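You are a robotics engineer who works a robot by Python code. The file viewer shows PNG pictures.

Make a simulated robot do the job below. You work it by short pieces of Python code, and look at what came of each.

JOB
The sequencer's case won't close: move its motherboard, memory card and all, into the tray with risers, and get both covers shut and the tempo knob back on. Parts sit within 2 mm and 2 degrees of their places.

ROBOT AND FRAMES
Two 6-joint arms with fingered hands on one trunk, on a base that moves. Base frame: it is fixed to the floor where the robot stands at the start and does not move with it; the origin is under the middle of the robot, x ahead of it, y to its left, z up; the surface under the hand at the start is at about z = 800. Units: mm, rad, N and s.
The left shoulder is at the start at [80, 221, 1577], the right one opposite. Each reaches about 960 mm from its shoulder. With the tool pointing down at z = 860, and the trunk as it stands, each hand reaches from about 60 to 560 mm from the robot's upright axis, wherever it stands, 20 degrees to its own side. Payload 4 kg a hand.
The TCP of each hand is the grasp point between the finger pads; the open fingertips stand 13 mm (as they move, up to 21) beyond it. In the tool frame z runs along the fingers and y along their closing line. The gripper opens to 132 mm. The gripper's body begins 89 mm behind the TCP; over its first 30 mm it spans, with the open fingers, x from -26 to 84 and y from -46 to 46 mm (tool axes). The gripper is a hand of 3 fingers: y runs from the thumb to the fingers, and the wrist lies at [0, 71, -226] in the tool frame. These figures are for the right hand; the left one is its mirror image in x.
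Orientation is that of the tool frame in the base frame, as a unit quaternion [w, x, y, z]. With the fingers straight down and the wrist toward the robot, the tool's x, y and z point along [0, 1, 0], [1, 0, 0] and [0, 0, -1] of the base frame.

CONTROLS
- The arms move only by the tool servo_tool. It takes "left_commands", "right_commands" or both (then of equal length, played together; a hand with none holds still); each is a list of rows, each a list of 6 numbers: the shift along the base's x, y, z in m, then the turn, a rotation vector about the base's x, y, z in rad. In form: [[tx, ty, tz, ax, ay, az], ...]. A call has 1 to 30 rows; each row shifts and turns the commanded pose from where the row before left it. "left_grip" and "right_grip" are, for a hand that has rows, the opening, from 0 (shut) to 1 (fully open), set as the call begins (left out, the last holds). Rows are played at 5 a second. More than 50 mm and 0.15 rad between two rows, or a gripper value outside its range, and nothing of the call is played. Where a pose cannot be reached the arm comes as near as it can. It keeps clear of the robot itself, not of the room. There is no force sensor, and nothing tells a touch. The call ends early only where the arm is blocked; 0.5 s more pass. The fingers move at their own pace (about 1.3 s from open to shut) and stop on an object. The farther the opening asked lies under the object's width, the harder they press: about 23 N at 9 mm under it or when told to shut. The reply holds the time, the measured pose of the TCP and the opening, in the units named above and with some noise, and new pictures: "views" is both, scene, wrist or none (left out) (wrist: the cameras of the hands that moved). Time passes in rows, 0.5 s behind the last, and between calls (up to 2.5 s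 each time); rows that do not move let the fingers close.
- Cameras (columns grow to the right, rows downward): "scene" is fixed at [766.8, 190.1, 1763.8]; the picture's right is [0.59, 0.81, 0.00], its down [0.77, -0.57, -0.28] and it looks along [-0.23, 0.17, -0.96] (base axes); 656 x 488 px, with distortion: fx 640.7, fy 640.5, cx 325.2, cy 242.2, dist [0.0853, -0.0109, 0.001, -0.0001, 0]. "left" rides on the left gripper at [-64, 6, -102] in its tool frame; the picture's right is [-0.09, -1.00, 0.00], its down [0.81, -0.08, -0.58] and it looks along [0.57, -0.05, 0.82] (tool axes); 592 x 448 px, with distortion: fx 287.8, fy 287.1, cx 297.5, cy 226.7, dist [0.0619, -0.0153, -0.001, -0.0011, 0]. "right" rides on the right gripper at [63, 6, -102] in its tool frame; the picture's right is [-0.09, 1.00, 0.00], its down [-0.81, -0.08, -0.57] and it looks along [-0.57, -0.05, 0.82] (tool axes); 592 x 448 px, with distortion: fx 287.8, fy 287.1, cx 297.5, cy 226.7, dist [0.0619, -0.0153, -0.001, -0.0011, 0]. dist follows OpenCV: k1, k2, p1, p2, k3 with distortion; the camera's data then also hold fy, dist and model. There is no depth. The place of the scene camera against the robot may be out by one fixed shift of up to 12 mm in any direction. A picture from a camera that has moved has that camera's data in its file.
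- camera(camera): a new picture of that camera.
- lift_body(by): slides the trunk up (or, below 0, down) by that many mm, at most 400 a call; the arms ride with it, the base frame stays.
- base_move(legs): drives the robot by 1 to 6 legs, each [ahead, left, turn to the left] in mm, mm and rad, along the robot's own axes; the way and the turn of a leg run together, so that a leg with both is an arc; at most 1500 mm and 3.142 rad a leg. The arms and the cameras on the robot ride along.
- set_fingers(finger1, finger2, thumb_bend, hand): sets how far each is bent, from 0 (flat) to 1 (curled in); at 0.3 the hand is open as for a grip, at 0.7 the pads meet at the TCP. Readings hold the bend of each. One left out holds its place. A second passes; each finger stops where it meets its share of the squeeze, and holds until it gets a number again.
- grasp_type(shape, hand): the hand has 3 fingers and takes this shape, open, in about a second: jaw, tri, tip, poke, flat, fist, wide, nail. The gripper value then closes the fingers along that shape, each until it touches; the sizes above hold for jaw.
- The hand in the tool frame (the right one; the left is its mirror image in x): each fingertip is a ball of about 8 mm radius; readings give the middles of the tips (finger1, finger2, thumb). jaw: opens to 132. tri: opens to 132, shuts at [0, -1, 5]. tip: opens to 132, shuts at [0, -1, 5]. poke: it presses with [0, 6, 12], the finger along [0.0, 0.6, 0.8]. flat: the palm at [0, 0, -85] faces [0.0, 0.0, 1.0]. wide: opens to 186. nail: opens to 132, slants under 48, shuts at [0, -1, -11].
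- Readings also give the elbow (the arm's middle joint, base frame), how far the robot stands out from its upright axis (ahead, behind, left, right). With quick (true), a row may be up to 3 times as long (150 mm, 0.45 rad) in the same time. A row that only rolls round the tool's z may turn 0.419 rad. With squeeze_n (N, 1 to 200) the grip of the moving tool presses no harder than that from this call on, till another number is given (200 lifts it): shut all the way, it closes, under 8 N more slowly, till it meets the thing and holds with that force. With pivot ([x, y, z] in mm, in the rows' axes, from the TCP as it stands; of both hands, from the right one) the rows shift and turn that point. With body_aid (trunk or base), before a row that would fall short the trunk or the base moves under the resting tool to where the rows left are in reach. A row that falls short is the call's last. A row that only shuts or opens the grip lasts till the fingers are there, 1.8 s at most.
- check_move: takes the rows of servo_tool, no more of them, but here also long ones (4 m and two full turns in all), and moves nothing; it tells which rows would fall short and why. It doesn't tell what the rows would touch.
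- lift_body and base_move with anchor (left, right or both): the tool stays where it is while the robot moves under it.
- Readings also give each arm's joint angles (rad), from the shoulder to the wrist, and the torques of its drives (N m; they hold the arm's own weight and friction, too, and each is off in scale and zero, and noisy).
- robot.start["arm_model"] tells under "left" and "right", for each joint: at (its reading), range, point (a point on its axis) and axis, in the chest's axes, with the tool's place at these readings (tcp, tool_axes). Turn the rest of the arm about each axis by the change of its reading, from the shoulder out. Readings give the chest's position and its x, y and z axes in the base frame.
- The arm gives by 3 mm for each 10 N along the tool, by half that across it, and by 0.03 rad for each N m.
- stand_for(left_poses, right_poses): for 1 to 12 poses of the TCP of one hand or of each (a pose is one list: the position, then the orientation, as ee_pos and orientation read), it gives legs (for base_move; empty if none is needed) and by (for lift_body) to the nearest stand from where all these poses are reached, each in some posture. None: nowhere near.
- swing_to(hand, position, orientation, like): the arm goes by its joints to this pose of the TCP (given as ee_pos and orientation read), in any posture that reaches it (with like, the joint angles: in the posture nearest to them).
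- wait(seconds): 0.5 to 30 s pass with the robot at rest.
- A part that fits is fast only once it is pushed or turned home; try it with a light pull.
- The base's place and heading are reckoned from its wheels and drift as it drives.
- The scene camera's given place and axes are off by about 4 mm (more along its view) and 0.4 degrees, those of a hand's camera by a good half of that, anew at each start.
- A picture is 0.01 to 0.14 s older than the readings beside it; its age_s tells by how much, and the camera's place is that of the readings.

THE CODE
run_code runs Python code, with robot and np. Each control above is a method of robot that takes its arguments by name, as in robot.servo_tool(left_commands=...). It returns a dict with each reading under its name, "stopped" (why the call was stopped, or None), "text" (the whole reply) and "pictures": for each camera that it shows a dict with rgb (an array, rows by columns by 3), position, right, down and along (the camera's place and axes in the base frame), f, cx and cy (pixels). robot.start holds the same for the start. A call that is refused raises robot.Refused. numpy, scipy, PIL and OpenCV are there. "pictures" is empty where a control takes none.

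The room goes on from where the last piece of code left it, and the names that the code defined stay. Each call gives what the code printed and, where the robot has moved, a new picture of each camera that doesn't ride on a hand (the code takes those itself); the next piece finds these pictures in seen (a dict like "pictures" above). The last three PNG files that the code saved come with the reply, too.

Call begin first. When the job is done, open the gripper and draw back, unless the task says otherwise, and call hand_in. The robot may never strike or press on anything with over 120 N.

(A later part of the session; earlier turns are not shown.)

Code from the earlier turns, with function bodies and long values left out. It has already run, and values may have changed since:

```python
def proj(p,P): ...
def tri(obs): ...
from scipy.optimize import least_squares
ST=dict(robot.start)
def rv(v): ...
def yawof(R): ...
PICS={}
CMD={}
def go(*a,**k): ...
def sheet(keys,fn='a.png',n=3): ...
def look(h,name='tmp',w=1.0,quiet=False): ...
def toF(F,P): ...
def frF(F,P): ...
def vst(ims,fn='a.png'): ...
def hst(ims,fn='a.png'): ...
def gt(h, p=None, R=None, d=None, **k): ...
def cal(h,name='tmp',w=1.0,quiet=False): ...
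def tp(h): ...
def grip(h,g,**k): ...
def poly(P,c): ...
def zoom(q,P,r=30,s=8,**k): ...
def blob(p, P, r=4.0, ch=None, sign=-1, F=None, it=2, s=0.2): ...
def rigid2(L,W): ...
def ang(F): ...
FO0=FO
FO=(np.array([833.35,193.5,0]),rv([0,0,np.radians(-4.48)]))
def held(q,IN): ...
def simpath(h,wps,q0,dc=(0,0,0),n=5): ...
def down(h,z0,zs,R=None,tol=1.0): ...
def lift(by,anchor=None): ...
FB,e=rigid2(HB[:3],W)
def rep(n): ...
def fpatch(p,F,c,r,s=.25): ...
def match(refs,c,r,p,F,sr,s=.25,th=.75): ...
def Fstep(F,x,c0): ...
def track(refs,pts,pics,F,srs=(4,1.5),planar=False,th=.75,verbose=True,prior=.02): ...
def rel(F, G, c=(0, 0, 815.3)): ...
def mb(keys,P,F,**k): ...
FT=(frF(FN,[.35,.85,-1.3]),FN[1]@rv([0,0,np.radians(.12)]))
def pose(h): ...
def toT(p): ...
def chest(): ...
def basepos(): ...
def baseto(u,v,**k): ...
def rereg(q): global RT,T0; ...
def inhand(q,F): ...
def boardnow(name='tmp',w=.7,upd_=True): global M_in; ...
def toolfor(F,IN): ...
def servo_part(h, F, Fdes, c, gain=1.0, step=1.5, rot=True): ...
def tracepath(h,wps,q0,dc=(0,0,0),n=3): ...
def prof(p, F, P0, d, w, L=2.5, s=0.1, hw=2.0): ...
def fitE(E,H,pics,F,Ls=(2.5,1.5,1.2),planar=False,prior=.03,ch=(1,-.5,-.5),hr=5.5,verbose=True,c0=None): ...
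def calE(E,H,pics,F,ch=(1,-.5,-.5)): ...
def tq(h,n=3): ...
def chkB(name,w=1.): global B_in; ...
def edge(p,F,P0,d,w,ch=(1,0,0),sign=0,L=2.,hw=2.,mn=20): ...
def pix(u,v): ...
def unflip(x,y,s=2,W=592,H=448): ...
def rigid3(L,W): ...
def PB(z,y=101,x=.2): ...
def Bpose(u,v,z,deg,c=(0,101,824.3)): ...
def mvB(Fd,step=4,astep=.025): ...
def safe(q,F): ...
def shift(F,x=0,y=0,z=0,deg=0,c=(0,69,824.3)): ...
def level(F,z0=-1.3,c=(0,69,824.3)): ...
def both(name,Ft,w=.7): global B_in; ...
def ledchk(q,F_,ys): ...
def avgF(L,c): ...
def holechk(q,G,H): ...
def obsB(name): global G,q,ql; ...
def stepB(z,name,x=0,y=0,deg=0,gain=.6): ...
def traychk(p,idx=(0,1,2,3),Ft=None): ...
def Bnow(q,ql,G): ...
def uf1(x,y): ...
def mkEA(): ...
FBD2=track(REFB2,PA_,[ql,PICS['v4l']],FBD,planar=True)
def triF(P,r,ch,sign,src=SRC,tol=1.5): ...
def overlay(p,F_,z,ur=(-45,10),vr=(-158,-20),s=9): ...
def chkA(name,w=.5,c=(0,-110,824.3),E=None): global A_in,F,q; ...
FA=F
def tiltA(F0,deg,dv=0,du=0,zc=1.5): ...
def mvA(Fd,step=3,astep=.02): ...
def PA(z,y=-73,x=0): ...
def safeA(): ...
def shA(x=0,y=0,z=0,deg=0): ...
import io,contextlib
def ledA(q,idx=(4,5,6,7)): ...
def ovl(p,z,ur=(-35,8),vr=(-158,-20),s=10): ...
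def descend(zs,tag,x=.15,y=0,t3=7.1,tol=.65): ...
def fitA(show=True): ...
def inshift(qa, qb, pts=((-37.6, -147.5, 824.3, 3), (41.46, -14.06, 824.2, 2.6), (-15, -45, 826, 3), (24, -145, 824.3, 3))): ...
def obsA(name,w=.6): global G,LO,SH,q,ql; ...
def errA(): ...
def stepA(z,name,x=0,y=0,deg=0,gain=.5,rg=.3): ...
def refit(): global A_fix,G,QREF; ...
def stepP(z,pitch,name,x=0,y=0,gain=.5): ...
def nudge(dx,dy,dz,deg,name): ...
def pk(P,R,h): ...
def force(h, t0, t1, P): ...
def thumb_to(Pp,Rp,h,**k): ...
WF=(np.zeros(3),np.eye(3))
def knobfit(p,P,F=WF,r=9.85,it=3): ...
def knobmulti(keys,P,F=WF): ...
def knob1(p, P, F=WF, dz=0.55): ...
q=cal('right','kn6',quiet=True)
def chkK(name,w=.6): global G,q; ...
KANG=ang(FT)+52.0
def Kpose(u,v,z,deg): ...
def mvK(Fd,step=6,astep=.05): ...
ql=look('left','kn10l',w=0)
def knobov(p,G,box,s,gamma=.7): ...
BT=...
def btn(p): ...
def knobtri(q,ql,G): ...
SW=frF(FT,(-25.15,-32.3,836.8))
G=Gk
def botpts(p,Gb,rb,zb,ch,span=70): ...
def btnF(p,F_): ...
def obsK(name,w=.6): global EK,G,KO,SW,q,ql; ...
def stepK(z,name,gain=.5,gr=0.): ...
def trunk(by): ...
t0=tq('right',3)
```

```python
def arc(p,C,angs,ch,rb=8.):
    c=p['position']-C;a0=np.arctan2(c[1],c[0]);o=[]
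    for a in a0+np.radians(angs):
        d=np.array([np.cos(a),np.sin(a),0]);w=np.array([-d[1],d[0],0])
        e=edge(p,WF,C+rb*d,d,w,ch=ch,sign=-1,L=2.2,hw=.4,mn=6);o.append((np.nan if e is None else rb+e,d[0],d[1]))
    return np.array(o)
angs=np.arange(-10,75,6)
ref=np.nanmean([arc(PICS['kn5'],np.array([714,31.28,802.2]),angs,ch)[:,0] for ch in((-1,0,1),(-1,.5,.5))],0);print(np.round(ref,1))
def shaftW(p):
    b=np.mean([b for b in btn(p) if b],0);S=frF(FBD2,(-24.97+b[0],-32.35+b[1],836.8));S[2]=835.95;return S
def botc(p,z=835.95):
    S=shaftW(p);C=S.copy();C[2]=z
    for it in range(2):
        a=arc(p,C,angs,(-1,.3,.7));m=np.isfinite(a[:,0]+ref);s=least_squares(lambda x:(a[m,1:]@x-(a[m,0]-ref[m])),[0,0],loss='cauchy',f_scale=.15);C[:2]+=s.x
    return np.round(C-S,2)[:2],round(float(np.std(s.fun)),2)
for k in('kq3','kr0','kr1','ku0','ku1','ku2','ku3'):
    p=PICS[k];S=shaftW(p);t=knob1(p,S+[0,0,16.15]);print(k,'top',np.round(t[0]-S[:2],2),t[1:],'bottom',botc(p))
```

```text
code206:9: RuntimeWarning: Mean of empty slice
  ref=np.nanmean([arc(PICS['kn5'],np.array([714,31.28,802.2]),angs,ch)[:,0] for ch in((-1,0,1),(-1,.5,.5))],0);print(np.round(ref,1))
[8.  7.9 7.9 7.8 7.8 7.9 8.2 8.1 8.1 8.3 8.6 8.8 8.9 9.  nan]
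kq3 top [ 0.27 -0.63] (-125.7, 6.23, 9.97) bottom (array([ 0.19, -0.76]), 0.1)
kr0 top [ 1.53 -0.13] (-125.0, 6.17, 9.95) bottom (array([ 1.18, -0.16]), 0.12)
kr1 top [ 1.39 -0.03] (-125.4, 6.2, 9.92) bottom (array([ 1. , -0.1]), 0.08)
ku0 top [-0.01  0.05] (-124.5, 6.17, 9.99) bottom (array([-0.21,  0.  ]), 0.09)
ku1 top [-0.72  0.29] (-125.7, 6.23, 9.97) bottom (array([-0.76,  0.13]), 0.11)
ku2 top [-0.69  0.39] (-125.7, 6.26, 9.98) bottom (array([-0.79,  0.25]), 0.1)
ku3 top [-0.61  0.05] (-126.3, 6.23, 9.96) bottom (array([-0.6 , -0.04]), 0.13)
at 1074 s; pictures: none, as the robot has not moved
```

```python
K_in=inhand(q,(G[0]+[-.45,-.2,-.35],G[1]))
def obsK2(name,w=.5):
    global q,ql,G,KO,SW,EK
    q=cal('right',name,w=w,quiet=True);ql=look('left',name+'l',w=0,quiet=True);G=held(q,K_in);o=knob1(q,(0,0,0),G)
    SW=shaftW(q);KO=o;sh=G[1]@np.r_[o[0],0];up=-sh[1]/.62
    EK=G[0]-SW-[0,0,16.15];EK[0]+=sh[0]-.12;EK[2]+=up
    f=force('right',t0,np.mean([ST['right_joint torques'],tq('right',1)],0),G[0])
    print(name,'err',EK,'grip',sh[:2],'ang %.1f'%(ang(G)+o[1]-KANG),'shaft',toF(FT,SW)[:2],'F',np.round(f,1));return f
def mvrel(d,step=.4):
    with contextlib.redirect_stdout(io.StringIO()): go('right',d=d,step=step,quiet=True,check=False)
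t0=tq('right',4);obsK2('kx')
tg=np.array([.25,.2])
for i in range(6):
    if np.hypot(*(EK[:2]-tg))<.3 and EK[2]<1.4: break
    mvrel(np.r_[(tg-EK[:2])*.45,(.9-EK[2])*.8]);obsK2('kx%d'%i)
t0=tq('right',3)
mvrel([0,0,-EK[2]-.6]);f=obsK2('ky0')
```

```text
kx err [ 0.08 -0.14  3.36] grip [ 0.11 -0.  ] ang 0.3 shaft [-24.91 -32.16] F [-0.2  0.1  0.4]
kx0 err [-0.08  0.46  1.76] grip [0.14 0.02] ang 0.1 shaft [-24.89 -32.19] F [-0.   0.1  0.3]
kx1 err [-0.12  0.34  0.94] grip [0.   0.16] ang 0.8 shaft [-24.91 -32.19] F [-0.2  0.2  0.5]
kx2 err [-0.74 -0.31  0.33] grip [0.01 0.19] ang 1.0 shaft [-24.89 -32.17] F [-0.2  0.1  0.4]
kx3 err [0.41 0.37 0.95] grip [0.04 0.16] ang 0.5 shaft [-24.9  -32.16] F [-0.2 -0.1  0.5]
ky0 err [ 0.56  0.15 -0.33] grip [-0.12  0.1 ] ang 0.4 shaft [-24.91 -32.17] F [0.2 0.  0.9]
at 1088 s; pictures: scene
```

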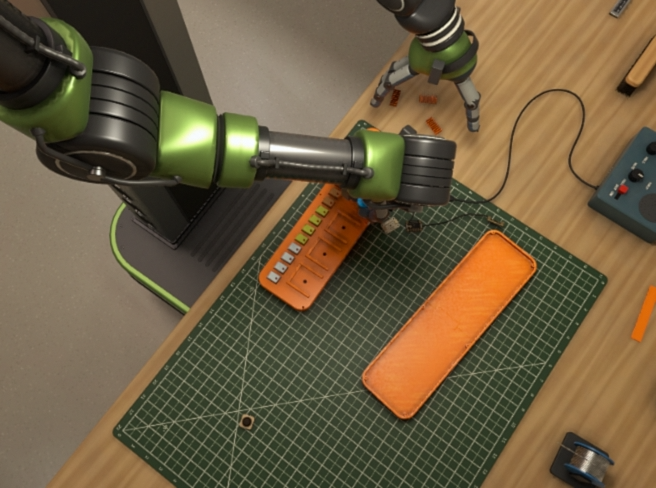

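```python
mvrel([0,0,-1.0]);f=obsK2('ky1')
if f[2]<2.5: mvrel([0,0,-1.0]);f=obsK2('ky2')
print(botc(q))
```

```text
ky1 err [ 0.57  0.09 -0.31] grip [-0.15  0.03] ang 0.3 shaft [-24.9  -32.15] F [-0.1  0.1  1.4]
ky2 err [ 0.91  0.01 -0.19] grip [ 0.24 -0.44] ang -0.5 shaft [-24.92 -32.17] F [-0.3 -0.3  3.4]
(array([0.74, 0.05]), 0.1)
at 1091 s; pictures: scene
```

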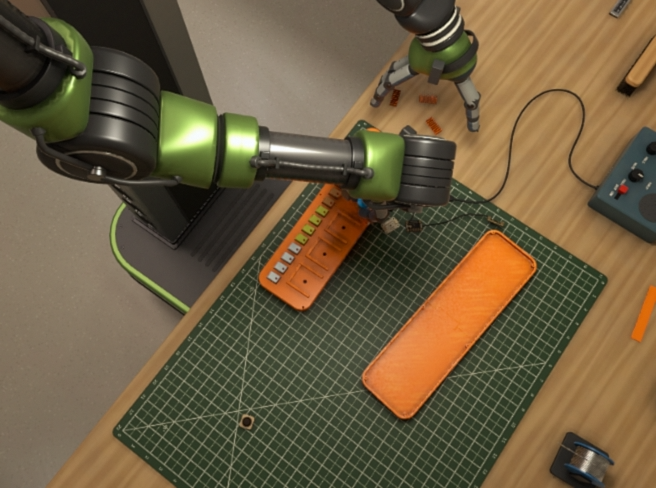

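```python
LOG=[]
def feel(tg,name,Ft=2.5,gain=.6):
    global f
    d=np.clip((np.array(tg)-EK[:2])*gain,-.7,.7);dz=np.clip((f[2]-Ft)*.3,-.6,.8)
    mvrel(np.r_[d,dz],step=.3);f=obsK2(name);LOG.append((EK.copy(),f.copy()))
    return EK[2]<-.9
for i,tg in enumerate([(.1,.4),(.1,.6),(.1,.9),(.1,1.2)]):
    if feel(tg,'kz%d'%i): print('entered');break
```

```text
kz0 err [ 0.15  0.58 -1.41] grip [ 0.11 -0.21] ang 1.2 shaft [-24.93 -32.24] F [-0.3 -0.1 -0.1]
entered
at 1093 s; pictures: scene
```

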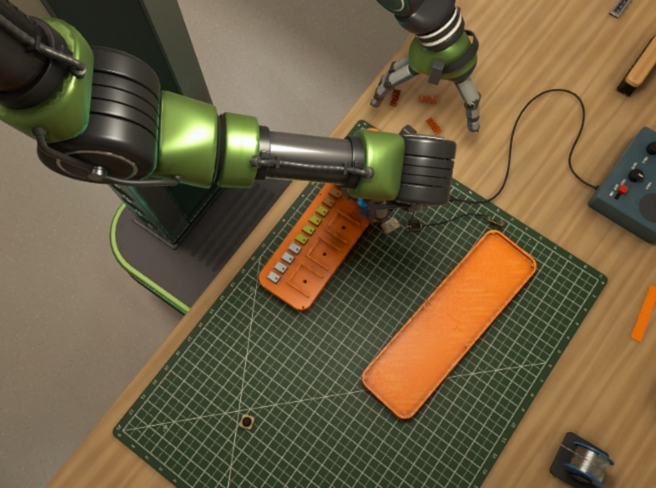

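```python
def downK(dz,name,tg=(.1,.45),gain=.3,rot=0):
    global f
    d=np.clip((np.array(tg)-EK[:2])*gain,-.5,.5)
    if rot:
        Fd=(G[0]+np.r_[d,dz],rv([0,0,np.radians(rot)])@G[1])
        with contextlib.redirect_stdout(io.StringIO()): servo_part('right',G,Fd,np.zeros(3),step=.5)
    else: mvrel(np.r_[d,dz],step=.5)
    f=obsK2(name)
downK(-2,'la0')
if f[2]<5: downK(-2,'la1',rot=-.7)
if f[2]<5: downK(-2,'la2')
hst([knobov(ql,G,(210,275,260,330),15),knobov(q,G,(270,165,340,240),11)],'a.png')
```

```text
la0 err [ 0.1   0.78 -3.86] grip [ 0.12 -0.22] ang 1.0 shaft [-24.73 -32.41] F [ 0.2 -0.4  0.3]
la1 err [-0.05 -0.06 -5.93] grip [ 0.22 -0.29] ang -0.9 shaft [-24.51 -32.22] F [1.3 1.  0.9]
la2 err [-0.02  0.04 -7.68] grip [ 0.19 -0.29] ang -0.6 shaft [-24.51 -32.16] F [0.2 0.5 0.5]
at 1100 s; pictures: scene, a.png
```

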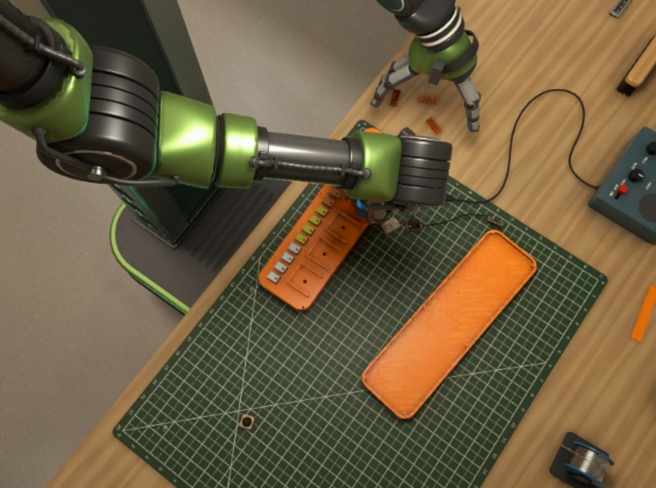

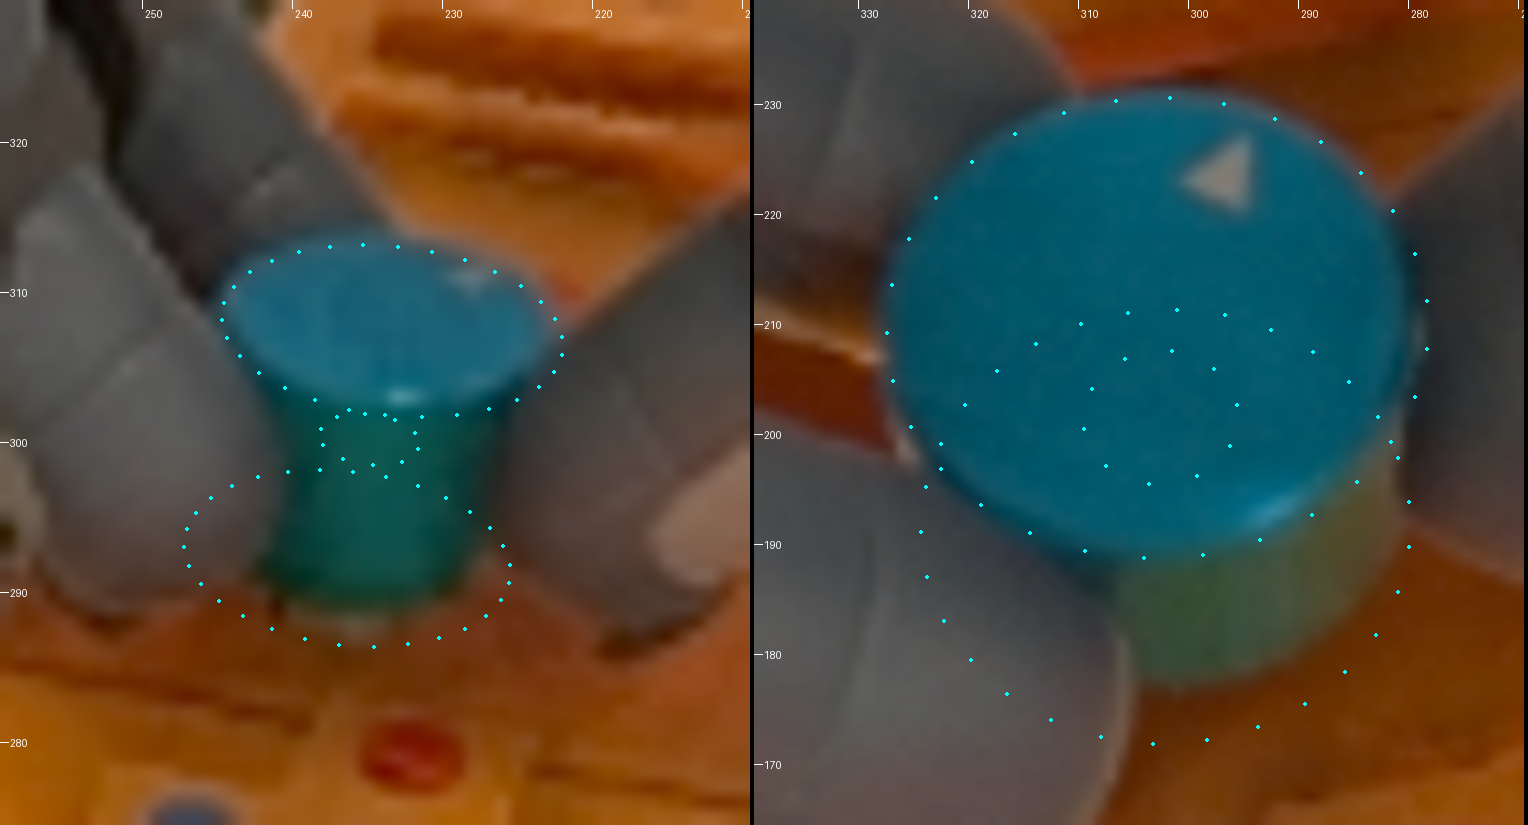

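```python
import inspect
f=obsK2('lb0')
downK(-1.5,'lb1',tg=(0,0))
print(ledA(q),btn(q))
hst([zoom(q,G[0],r=70,s=4,gamma=.7),zoom(ql,G[0],r=45,s=6,gamma=.7)])
```

```text
lb0 err [-0.01  0.04 -7.71] grip [ 0.19 -0.28] ang -0.5 shaft [-24.52 -32.15] F [ 0.3 -0.   0.4]
lb1 err [ 0.18  0.21 -8.66] grip [ 0.19 -0.28] ang -0.5 shaft [-24.46 -32.32] F [-0.7 -0.2  0.8]
[[0.95, 0.55], [0.74, 0.69], None, None] [[0.53, -0.03], [0.73, -0.02], [0.66, 0.1]]
at 1103 s; pictures: scene, a.png
```

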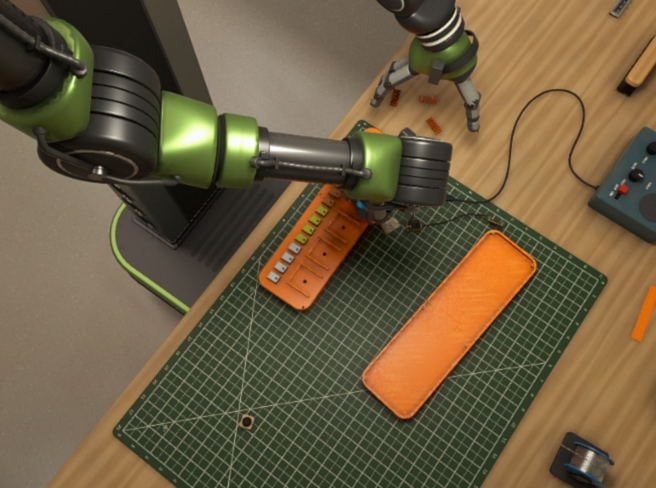

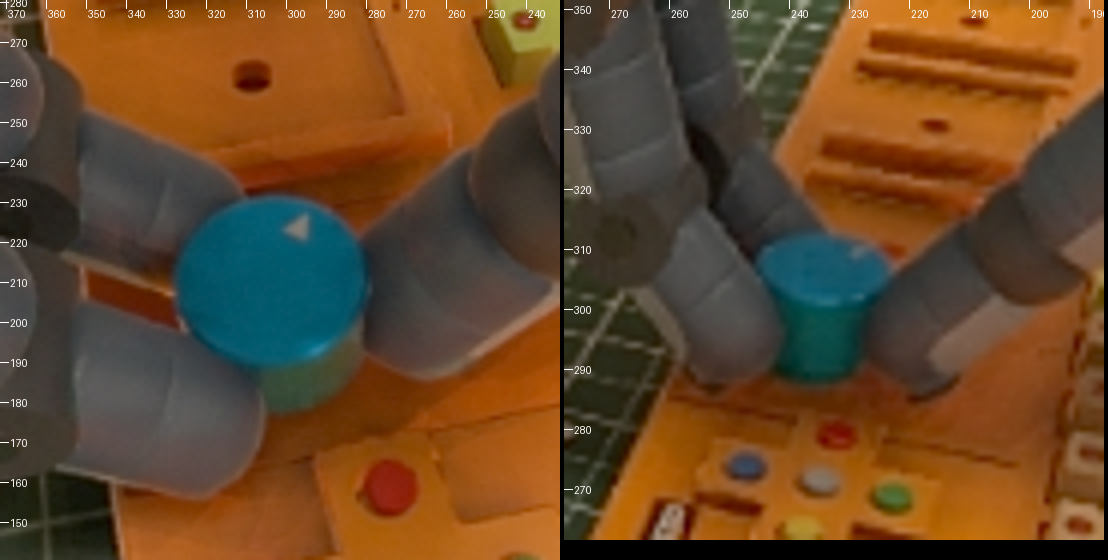

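```python
def tipsW(h='right',qq=None):
    qq=q if qq is None else qq
    T=np.array(ST[h+'_fingertips']);return (qq['tcpv']+T@qq['Rv'].T)
print(ST['right_fingertips'],ST['right_grip_width']);print(tipsW(),G[0])
downK(-1.2,'lb2',tg=(0,0));print(tipsW(),G[0]);print(ledA(q),btn(q))
```

```text
[[12.2, 12.7, 5.4], [-12.4, 11.2, 3.5], [0.3, -13.8, 3.1]] 10.3
[[643.27 272.77 835.87]
 [639.4  248.43 837.83]
 [615.73 263.46 837.96]] [631.06 261.07 842.99]
lb2 err [  0.09   0.16 -10.45] grip [-0.12 -0.09] ang -1.3 shaft [-24.46 -32.28] F [-0.2  0.2  0.5]
[[643.48 272.67 834.39]
 [639.61 248.34 836.33]
 [615.94 263.37 836.47]] [631.27 260.98 841.51]
[[0.98, 0.65], [0.79, 0.7], None, None] [[0.55, 0.02], [0.72, 0.01], [0.65, 0.14]]
at 1105 s; pictures: scene
```

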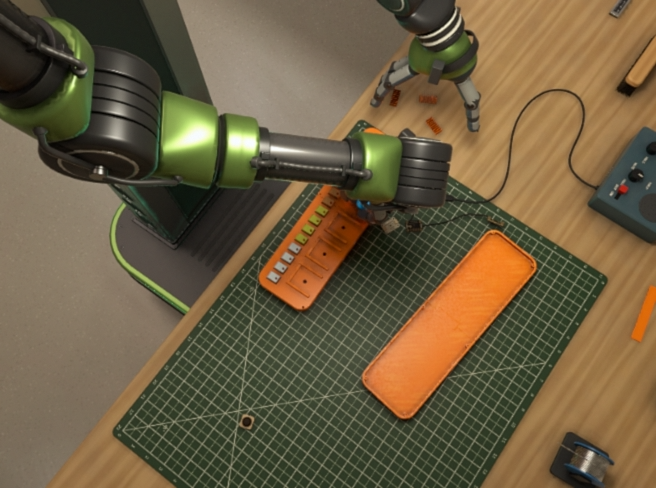

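```python
downK(-1.0,'lb3',tg=(0,0),gain=0);print(tipsW()[:,2],G[0],ST['right_grip_width']);print(ledA(q),btn(q))
hst([zoom(q,G[0],r=70,s=4,gamma=.7),zoom(ql,G[0],r=45,s=6,gamma=.7)])
```

```text
lb3 err [  0.09   0.17 -11.2 ] grip [-0.01 -0.24] ang -1.0 shaft [-24.49 -32.25] F [-1.  0.  3.]
[833.41 834.25 835.86] [631.21 260.96 840.52] 10.6
[[0.86, 0.64], [0.75, 0.74], None, None] [[0.51, 0.03], [0.69, 0.03], [0.64, 0.19]]
at 1107 s; pictures: scene, a.png
```

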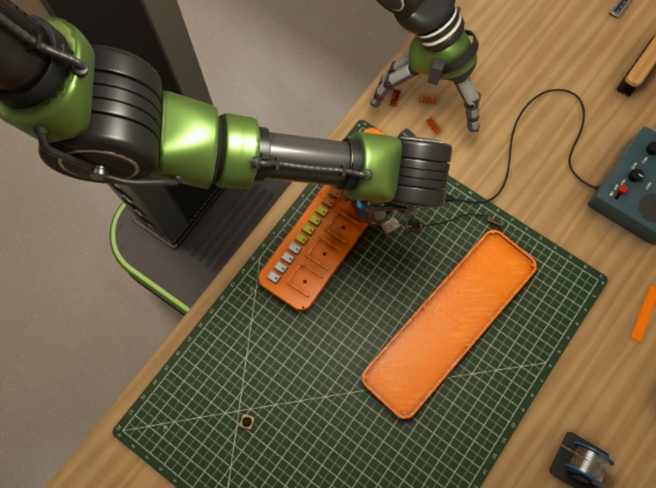

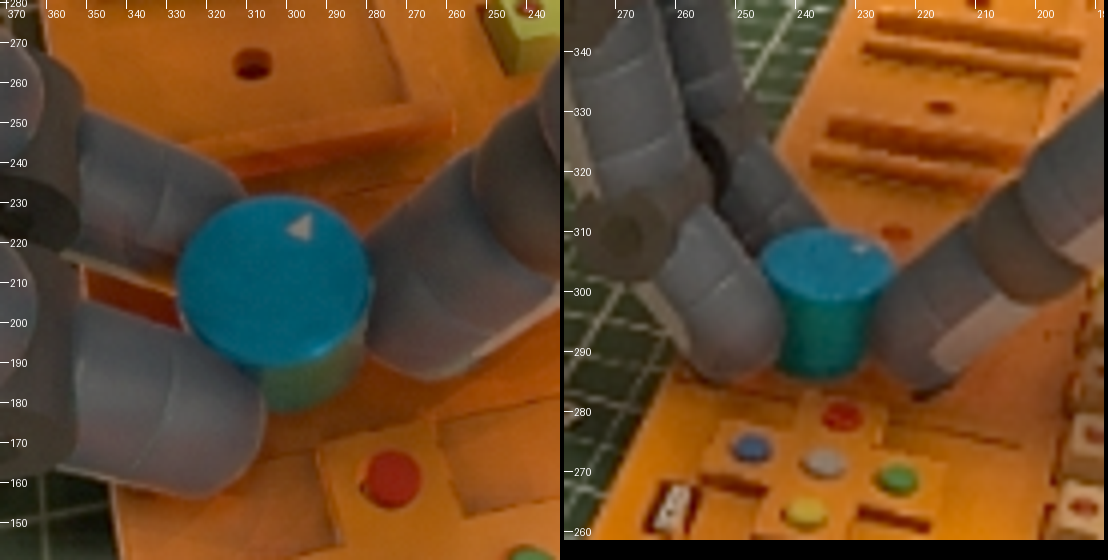

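```python
for k in ['la2','lb1','lb2','lb3']:
    try:
        C,X=knobmulti([k,k+'l'],[631.2,261,841.5]);print(k,toF(FT,C),toF(FT,X))
    except Exception as e: print(k,'fail',repr(e))
print(ql['n'],q['n'])
```

```text
mark [626.22 257.06 847.49] centre [631.09 261.74 845.59] angle -136.13 r 6.76 [-124.59, -121.01] [9.72, 9.31]
la2 [-24.64 -33.19 846.89] [-19.57 -28.72 848.79]
mark [626.63 257.19 846.08] centre [631.28 261.72 843.98] angle -135.83 r 6.49 [-124.41, -118.9] [9.79, 9.49]
lb1 [-24.83 -33.16 845.28] [-19.98 -28.83 847.38]
mark [626.45 256.82 843.84] centre [631.09 261.34 841.78] angle -135.76 r 6.48 [-125.45, -118.9] [9.83, 9.86]
lb2 [-24.62 -32.79 843.08] [-19.79 -28.47 845.14]
mark [626.71 256.78 842.9 ] centre [631.21 261.24 840.82] angle -135.20 r 6.34 [-124.99, -118.17] [9.79, 9.57]
lb3 [-24.74 -32.69 842.12] [-20.05 -28.41 844.2 ]
52 39
at 1107 s; pictures: none, as the robot has not moved
```

```python
def kz(k):
    o=knobfit(PICS[k+'l'],np.array([631.2,261.2,841.])); 
    C,_=tri([(PICS[kk],proj(PICS[kk],knobfit(PICS[kk],np.array([631.2,261.2,841.]))[0])[0]) for kk in (k,k+'l')]);return C
downK(-1.0,'lb4',tg=(0,0),gain=0);print(tipsW()[:,2],G[0],ST['right_grip_width'],kz('lb4'));print(ledA(q),btn(q))
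if f[2]<6:
    downK(-1.0,'lb5',tg=(0,0),gain=0);print(tipsW()[:,2],G[0],ST['right_grip_width'],kz('lb5'));print(ledA(q),btn(q))
hst([zoom(q,G[0],r=70,s=4,gamma=.7),zoom(ql,G[0],r=45,s=6,gamma=.7)])
```

```text
lb4 err [  0.09   0.25 -11.1 ] grip [ 0.01 -0.59] ang -1.3 shaft [-24.47 -32.23] F [-0.9 -0.5  5. ]
[832.95 834.48 835.39] [631.16 261.03 840.05] 10.6 [631.16 261.3  840.96]
[[0.89, 0.6], [0.74, 0.77], None, None] [[0.53, 0.05], [0.71, 0.02], [0.66, 0.24]]
lb5 err [  0.04   0.35 -10.98] grip [-0.16 -0.82] ang -0.8 shaft [-24.47 -32.25] F [-0.9 -0.6  6.6]
[832.7  834.21 835.13] [631.29 261.15 839.79] 10.9 [631.14 261.02 840.44]
[[0.89, 0.63], [0.77, 0.77], None, None] [[0.52, 0.04], [0.69, 0.01], [0.67, 0.19]]
at 1110 s; pictures: scene, a.png
```

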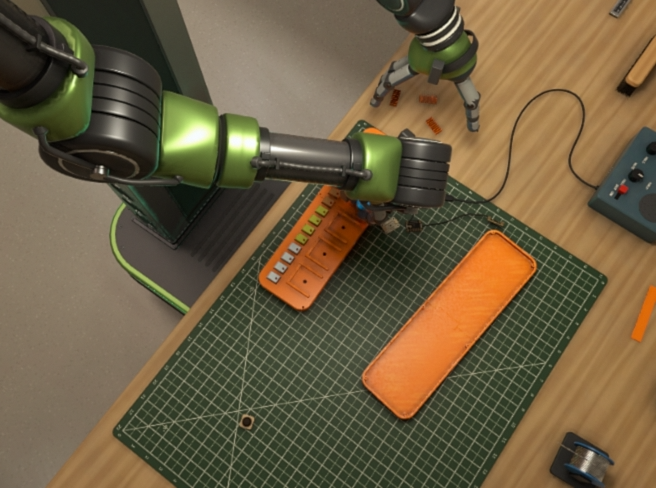

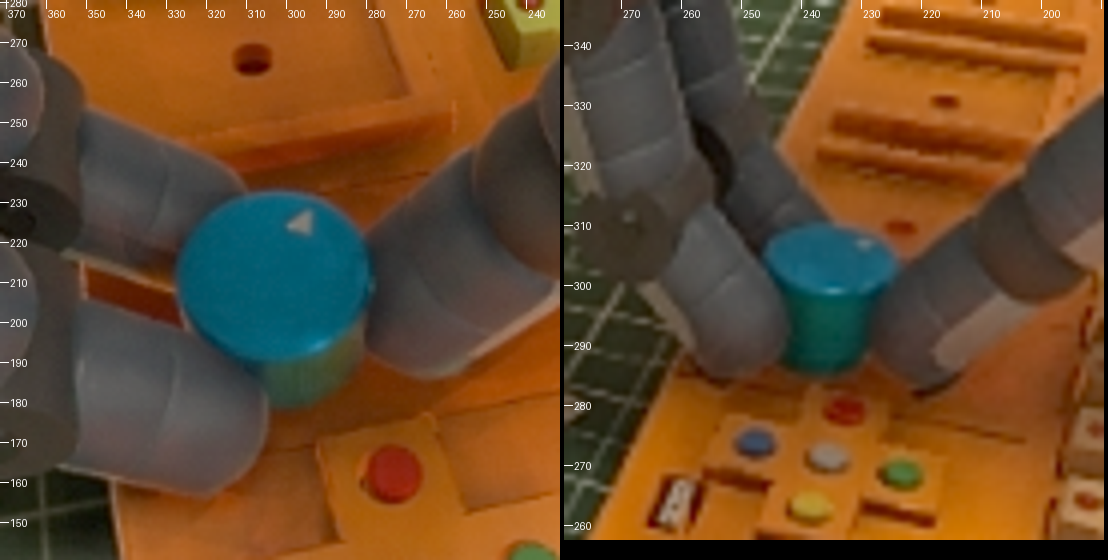

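```python
downK(-1.2,'lb6',tg=(0,0),gain=0);print(tipsW()[:,2],G[0],ST['right_grip_width'],kz('lb6'));print(ledA(q),btn(q))
downK(+2.5,'lb7',tg=(0,0),gain=0);print(tipsW()[:,2],G[0],ST['right_grip_width'],kz('lb7'));print(ledA(q),btn(q))
```

```text
lb6 err [  0.03   0.29 -11.08] grip [-0.06 -0.78] ang -1.1 shaft [-24.49 -32.26] F [ 0.1 -0.3  7.6]
[832.69 834.19 835.09] [631.19 261.09 839.76] 10.9 [631.09 261.05 840.5 ]
[[0.89, 0.6], [0.8, 0.76], None, None] [[0.5, 0.03], [0.69, 0.02], [0.63, 0.17]]
lb7 err [ -0.08   0.06 -11.02] grip [ 0.03 -0.5 ] ang -1.1 shaft [-24.43 -32.16] F [1.2 1.2 2.3]
[833.16 834.69 835.63] [630.94 260.77 840.27] 10.8 [630.98 260.89 840.76]
[[1.02, 0.71], [0.87, 0.87], None, None] [[0.56, 0.1], [0.75, 0.11], [0.69, 0.31]]
at 1114 s; pictures: scene
```

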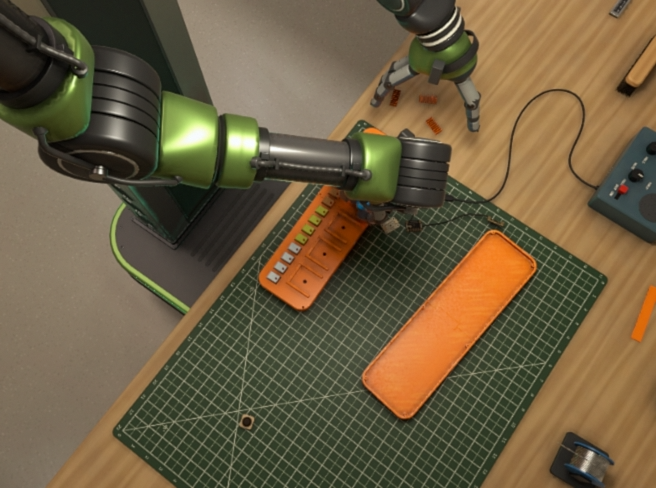

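```python
downK(+1.0,'lb8',tg=(0,0),gain=0);print(tipsW()[:,2],G[0],ST['right_grip_width'],kz('lb8'));print(ledA(q),btn(q),btn(ql))
downK(+1.0,'lb9',tg=(0,0),gain=0);print(tipsW()[:,2],G[0],ST['right_grip_width'],kz('lb9'));print(ledA(q),btn(q),btn(ql))
print(btn(PICS['lb7l']))
hst([zoom(PICS['lb7l'],G[0]-[0,0,15],r=50,s=6,gamma=.7),zoom(ql,G[0]-[0,0,15],r=50,s=6,gamma=.7)])
```

```text
lb8 err [ -0.01   0.05 -11.03] grip [ 0.07 -0.4 ] ang -0.9 shaft [-24.44 -31.91] F [ 0.2 -0.2  0.3]
[833.3  834.85 835.77] [630.99 260.5  840.42] 10.8 [631.02 260.58 840.73]
[[0.97, 1.01], [0.8, 1.13], [-2.8, 2.16], None] [[0.52, 0.33], [0.78, 0.38], [0.68, 0.57]] [[0.71, -0.08], [0.81, 0.0], [0.69, 0.53]]
lb9 err [ 0.08  0.05 -9.15] grip [ 0.01 -0.41] ang -0.3 shaft [-24.47 -31.63] F [-0.1  0.2  0.1]
[835.16 836.72 837.67] [631.18 260.22 842.3 ] 10.7 [631.32 260.24 842.42]
[[0.91, 1.36], [0.85, 1.45], None, None] [[0.51, 0.61], [0.74, 0.67], [0.65, 0.84]] [[0.74, 0.07], [0.82, 0.19], [0.75, 0.82]]
[[0.79, -0.31], [0.85, -0.15], [0.78, 0.29]]
at 1117 s; pictures: scene, a.png
```

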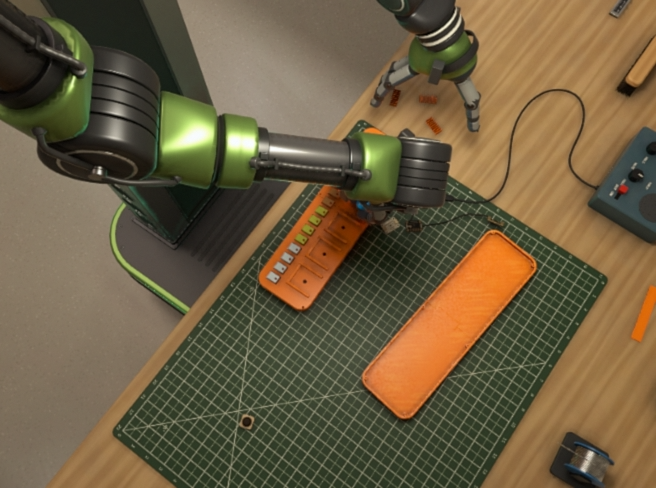

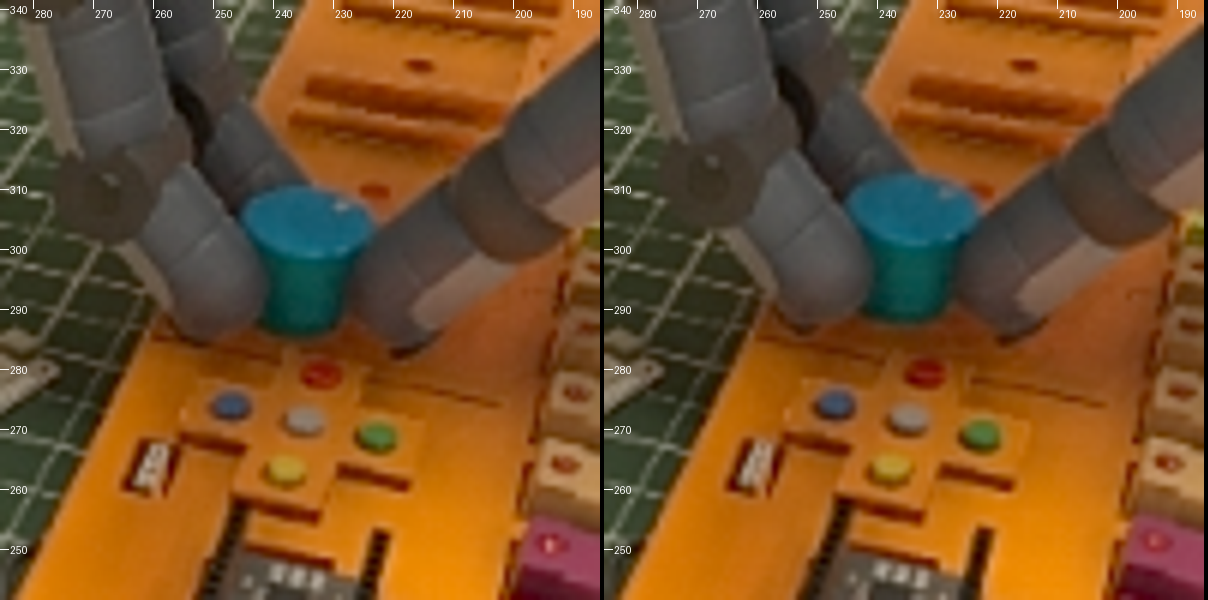

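```python
cands=[k for k in ['c0','c1','c3','c5','c6','c7','c8','c9','d0','d1','d2','d3','d4','d5','d6','d7','k0','h0','h1','k1','h2','h3','k2','k3','k4_0','k4_1','k4_2','k5','h4','h5','k6']]
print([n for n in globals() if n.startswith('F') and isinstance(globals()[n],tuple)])
print(KANG,K_in)
for k in cands:
    p=PICS[k];print(k,p.get('hand'),np.round(p['position']),p['n'])
```

```text
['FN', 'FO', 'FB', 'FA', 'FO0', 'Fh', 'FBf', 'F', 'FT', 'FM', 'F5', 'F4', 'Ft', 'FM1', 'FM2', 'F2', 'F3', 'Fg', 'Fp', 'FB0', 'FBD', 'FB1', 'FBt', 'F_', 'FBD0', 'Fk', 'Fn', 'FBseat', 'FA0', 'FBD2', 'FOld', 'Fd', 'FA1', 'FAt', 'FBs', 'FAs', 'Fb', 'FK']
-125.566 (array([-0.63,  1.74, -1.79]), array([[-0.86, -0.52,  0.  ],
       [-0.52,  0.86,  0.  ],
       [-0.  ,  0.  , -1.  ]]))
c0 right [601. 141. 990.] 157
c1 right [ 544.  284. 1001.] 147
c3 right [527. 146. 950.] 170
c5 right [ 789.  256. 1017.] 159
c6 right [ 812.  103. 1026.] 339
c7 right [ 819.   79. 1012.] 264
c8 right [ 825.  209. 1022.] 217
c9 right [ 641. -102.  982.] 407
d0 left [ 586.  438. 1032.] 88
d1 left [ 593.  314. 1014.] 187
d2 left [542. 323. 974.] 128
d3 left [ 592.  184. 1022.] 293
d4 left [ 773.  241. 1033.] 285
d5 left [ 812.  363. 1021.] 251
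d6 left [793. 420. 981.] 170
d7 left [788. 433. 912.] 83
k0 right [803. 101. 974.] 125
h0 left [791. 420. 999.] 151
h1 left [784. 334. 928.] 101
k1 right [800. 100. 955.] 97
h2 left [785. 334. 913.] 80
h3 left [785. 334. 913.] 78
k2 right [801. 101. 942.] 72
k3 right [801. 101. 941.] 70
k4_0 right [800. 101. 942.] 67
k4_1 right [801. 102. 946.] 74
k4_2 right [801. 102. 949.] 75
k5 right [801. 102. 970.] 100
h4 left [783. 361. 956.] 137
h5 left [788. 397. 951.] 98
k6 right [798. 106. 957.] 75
at 1117 s; pictures: none, as the robot has not moved
```

```python
print(FO,FO0,FB,FA)
Pk=frF(FO0,(-24.75,-32.15,836));print(Pk)
ims=[zoom(PICS[k],Pk,r=35,s=5,gamma=.7) for k in ['d6','d7','h1','h2']]
ims2=[zoom(PICS[k],Pk,r=35,s=5,gamma=.7) for k in ['h4','h5','k5','k6']]
vst([hst(ims,None),hst(ims2,None)])
```

```text
(array([833.35, 193.5 ,   0.  ]), array([[ 1.  ,  0.08,  0.  ],
       [-0.08,  1.  , -0.  ],
       [-0.  ,  0.  ,  1.  ]])) (array([833.2, 193.2,   0. ]), array([[ 1.  ,  0.06,  0.  ],
       [-0.06,  1.  , -0.  ],
       [-0.  ,  0.  ,  1.  ]])) (array([833.22, 193.58,   0.  ]), array([[ 1.  ,  0.08,  0.  ],
       [-0.08,  1.  , -0.  ],
       [-0.  ,  0.  ,  1.  ]])) (array([ 770.86, -117.5 ,  -13.93]), array([[-0.95, -0.32, -0.  ],
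       [ 0.32, -0.95, -0.  ],
       [ 0.  , -0.  ,  1.  ]]))
[806.63 162.54 836.  ]
at 1117 s; pictures: a.png
```

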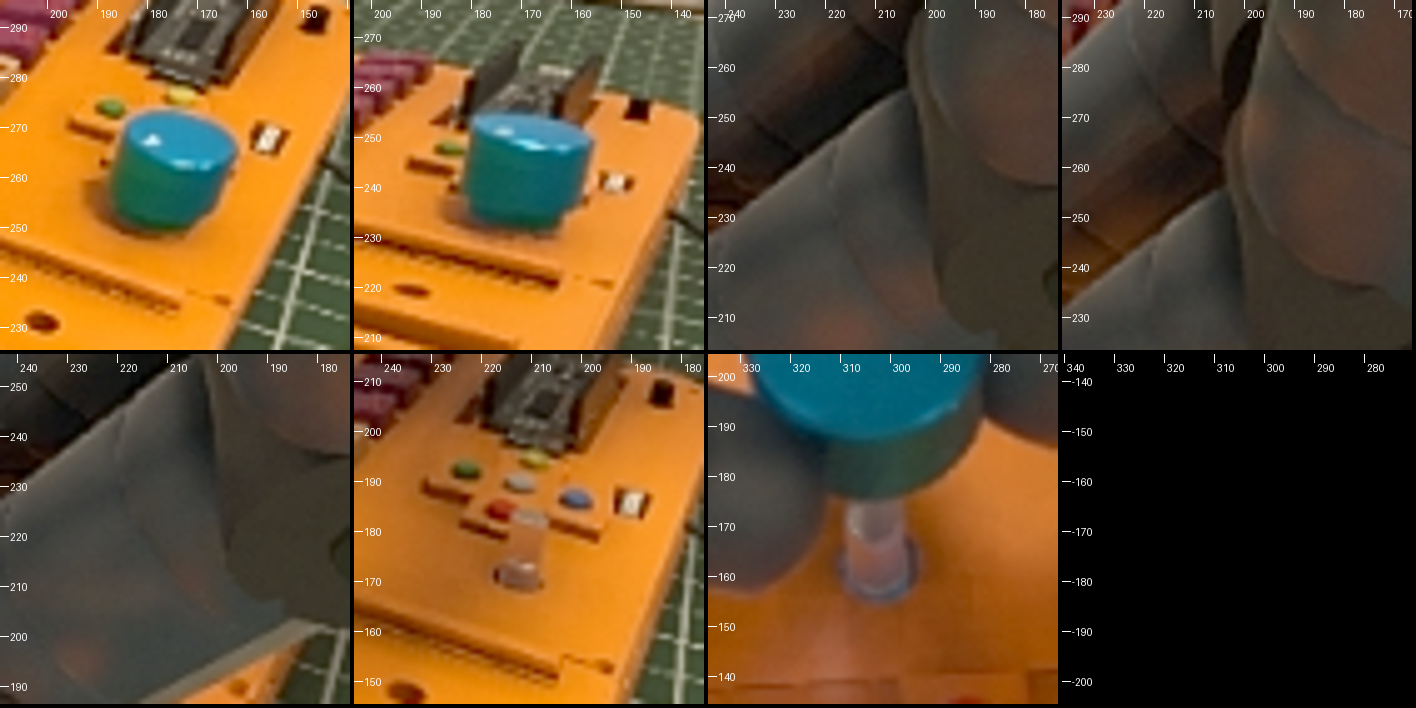

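```python
SN=np.array([-24.75,-32.15])
def stepK(dz,name,gain=.5):
    global f
    e=SN-toF(FT,SW)[:2];d=np.clip(FT[1][:2,:2]@e*gain,-.3,.3)
    mvrel(np.r_[d,dz],step=.5);f=obsK2(name)
    print('     hand z %.2f cmd %.2f'%(G[0][2],CMD['right'][0][2]),'w',ST['right_grip_width'],'btnL',np.round(np.mean([b for b in btn(ql) if b],0),2))
for i in range(6):
    stepK(-.5,'lc%d'%i)
    if f[2]>4: break
```

```text
lc0 err [ 0.13  0.06 -9.15] grip [ 0.06 -0.42] ang -0.8 shaft [-24.48 -31.62] F [-0.   0.2  0.2]
     hand z 842.27 cmd 842.30 w 10.7 btnL [0.78 0.39]
lc1 err [  0.18   0.33 -10.33] grip [ 0.08 -0.4 ] ang -1.0 shaft [-24.5 -32.1] F [-0.1 -0.1  0.4]
     hand z 841.13 cmd 841.80 w 10.7 btnL [ 0.7  -0.03]
lc2 err [  0.16   0.19 -10.91] grip [ 0.07 -0.41] ang -1.1 shaft [-24.5  -32.13] F [-0.5 -0.1  0.5]
     hand z 840.52 cmd 841.30 w 10.7 btnL [ 0.72 -0.03]
lc3 err [  0.15   0.2  -10.87] grip [ 0.06 -0.42] ang -0.9 shaft [-24.5  -32.12] F [-0.5  0.   0.7]
     hand z 840.55 cmd 840.80 w 10.7 btnL [ 0.71 -0.02]
lc4 err [  0.18   0.45 -11.02] grip [ 0.04 -0.52] ang -0.9 shaft [-25.07 -32.23] F [-0.5  0.1  2.2]
     hand z 840.24 cmd 840.30 w 10.7 btnL [ 0.18 -0.1 ]
lc5 err [  0.16   0.44 -11.04] grip [ 0.03 -0.51] ang -0.8 shaft [-25.07 -32.21] F [-0.4 -0.1  2.3]
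     hand z 840.24 cmd 839.80 w 10.7 btnL [ 0.17 -0.1 ]
at 1127 s; pictures: scene
```

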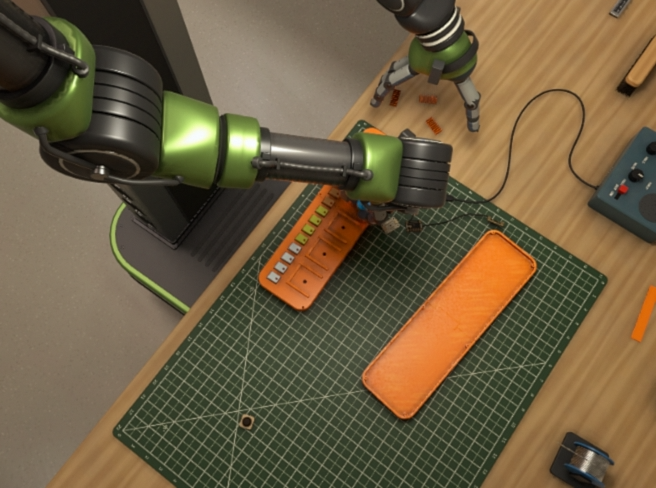

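```python
mvrel([0,0,.8],step=.5)
grip('right',.28)
q=cal('right','ld0',w=.5,quiet=True);ql=look('left','ld0l',w=0,quiet=True)
print(knob1(q,(631.5,261,841.1)),toF(FT,shaftW(q))[:2],tipsW())
mvrel([0,0,3.0],step=1)
q=cal('right','ld1',w=.5,quiet=True);ql=look('left','ld1l',w=0,quiet=True)
print(knob1(q,(631.5,261,841.1)),toF(FT,shaftW(q))[:2],tipsW(),held(q,K_in)[0])
hst([zoom(q,(631.5,261,835),r=80,s=4,gamma=.7),zoom(ql,(631.5,261,835),r=50,s=6,gamma=.7)])
```

```text
right w 43.0 [[11.7, 25.7, 5.4], [-12.1, 26.3, 4.6], [-0.6, -32.9, 3.6]] [0.59, 0.59, 0.56] t 1128.7
(array([630.75, 260.96]), -130.2, 6.29, 9.99) [-24.36 -32.15] [[656.04 271.25 833.29]
 [654.37 247.51 834.16]
 [599.44 264.6  834.14]]
(array([630.74, 260.97]), -130.3, 6.28, 9.99) [-24.39 -32.17] [[656.82 271.15 836.73]
 [655.14 247.41 837.59]
 [602.8  264.16 837.53]] [631.73 261.19 843.71]
at 1131 s; pictures: scene, a.png
```

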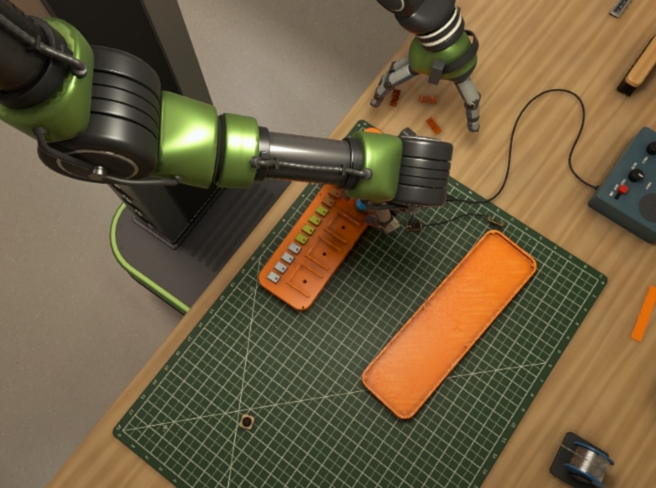

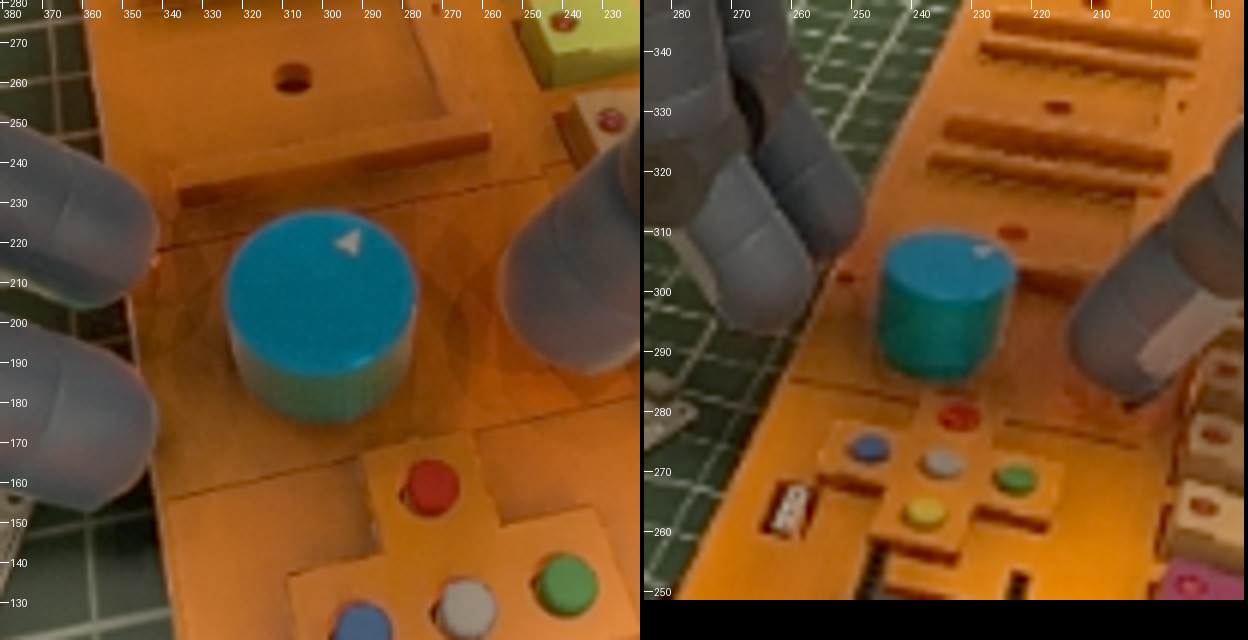

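```python
P0k=tp('right')[0].copy();R0k=tp('right')[1].copy();print(P0k,yawof(R0k))
gt('right',d=[0,0,22],quiet=True)
ks=[]
for i,d in enumerate([(0,0,22),(0,-60,22),(0,-100,22),(40,-60,22),(0,35,22)]):
    gt('right',P0k+d,R0k,quiet=True);q=cal('right','le%d'%i,w=.7,quiet=True);ks.append('le%d'%i);print(q['n'],np.round(q['position'],1),knob1(q,(630.75,261,841.1)))
C,X=knobmulti(ks,(630.75,261,841.1));print(toF(FT,C),toF(FT,X))
def tribtn(keys,F):
    out={}
    for k,(P,ch) in BT.items():
        ob=[]
        for kk in keys:
            b=blob(PICS[kk],P,r=4.6,F=F,ch=ch,sign=1,it=3)
            if b is not None and np.linalg.norm(b-P)<2.5: ob.append((PICS[kk],proj(PICS[kk],frF(F,b))[0]))
        if len(ob)>=2:
            Xx,e=tri(ob);out[k]=Xx;print(k,len(ob),np.round(Xx,2),np.round(e,2))
    return out
tribtn(ks,FBD2)
sheet([zoom(PICS[k],(630.75,261,835),r=60,s=3,gamma=.7) for k in ks]) if False else hst([zoom(PICS[k],(630.75,261,835),r=45,s=3,gamma=.7) for k in ks])
```

```text
[630.07 261.97 841.9 ] -5.458148858602148
right pos [630.52 260.78 863.7 ] yaw -5.4 z [ 0.01 -0.   -1.  ] w 37.0 q [-0.637, 0.136, 0.0, 1.197, 0.471, -1.836, 0.771]
  err [ 3.16  0.37 -1.9 ]
right pos [630.61 260.75 863.7 ] yaw -5.4 z [ 0.01 -0.   -1.  ] w 37.0 q [-0.637, 0.136, 0.0, 1.197, 0.471, -1.838, 0.773]
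  err [ 3.25  0.34 -1.9 ]
51 [638.3 322.7 964.1] (array([630.77, 260.99]), -130.7, 6.28, 9.99)
right pos [632.27 200.36 864.5 ] yaw -5.6 z [ 0.01 -0.   -1.  ] w 37.0 q [-0.508, 0.042, 0.0, 1.314, 0.415, -1.913, 0.663]
  err [ 3.65 -0.19 -1.54]
76 [641.2 263.2 965.2] (array([630.82, 260.81]), -130.8, 6.24, 9.48)
right pos [631.44 160.73 863.4 ] yaw -5.6 z [ 0.01 -0.   -1.  ] w 37.0 q [-0.41, -0.01, 0.0, 1.367, 0.361, -1.948, 0.569]
  err [ 4.18  0.83 -2.16]
103 [640.4 221.9 962.9] None
right pos [671.66 199.09 863.8 ] yaw -5.6 z [ 0.01 -0.01 -1.  ] w 37.0 q [-0.461, 0.14, 0.0, 1.196, 0.377, -1.909, 0.611]
  err [ 4.9  -1.36 -3.57]
97 [680.7 261.9 964.3] (array([630.67, 260.78]), -129.6, 6.1, 9.58)
right pos [628.38 295.07 864.8 ] yaw -5.5 z [ 0.01 -0.   -1.  ] w 37.0 q [-0.702, 0.206, 0.0, 1.107, 0.499, -1.792, 0.82]
  err [ 2.93 -1.79 -2.6 ]
58 [638.3 357.9 964.8] (array([630.75, 260.91]), -130.9, 6.18, 10.02)
Traceback (most recent call last):
  File "code224", line 6, in <module>
    C,X=knobmulti(ks,(630.75,261,841.1));print(toF(FT,C),toF(FT,X))
        ~~~~~~~~~^^^^^^^^^^^^^^^^^^^^^^^
  File "code190", line 6, in knobmulti
    X,e=tri([(PICS[k],proj(PICS[k],frF(F,o[5]))[0]) for k,o in zip(keys,R_)]);X=toF(F,X);P[2]=X[2];P[:2]=np.mean([o[0][:2] for o in R_],0)
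                                         ~^^^
TypeError: 'NoneType' object is not subscriptable
at 1140 s; pictures: scene
```

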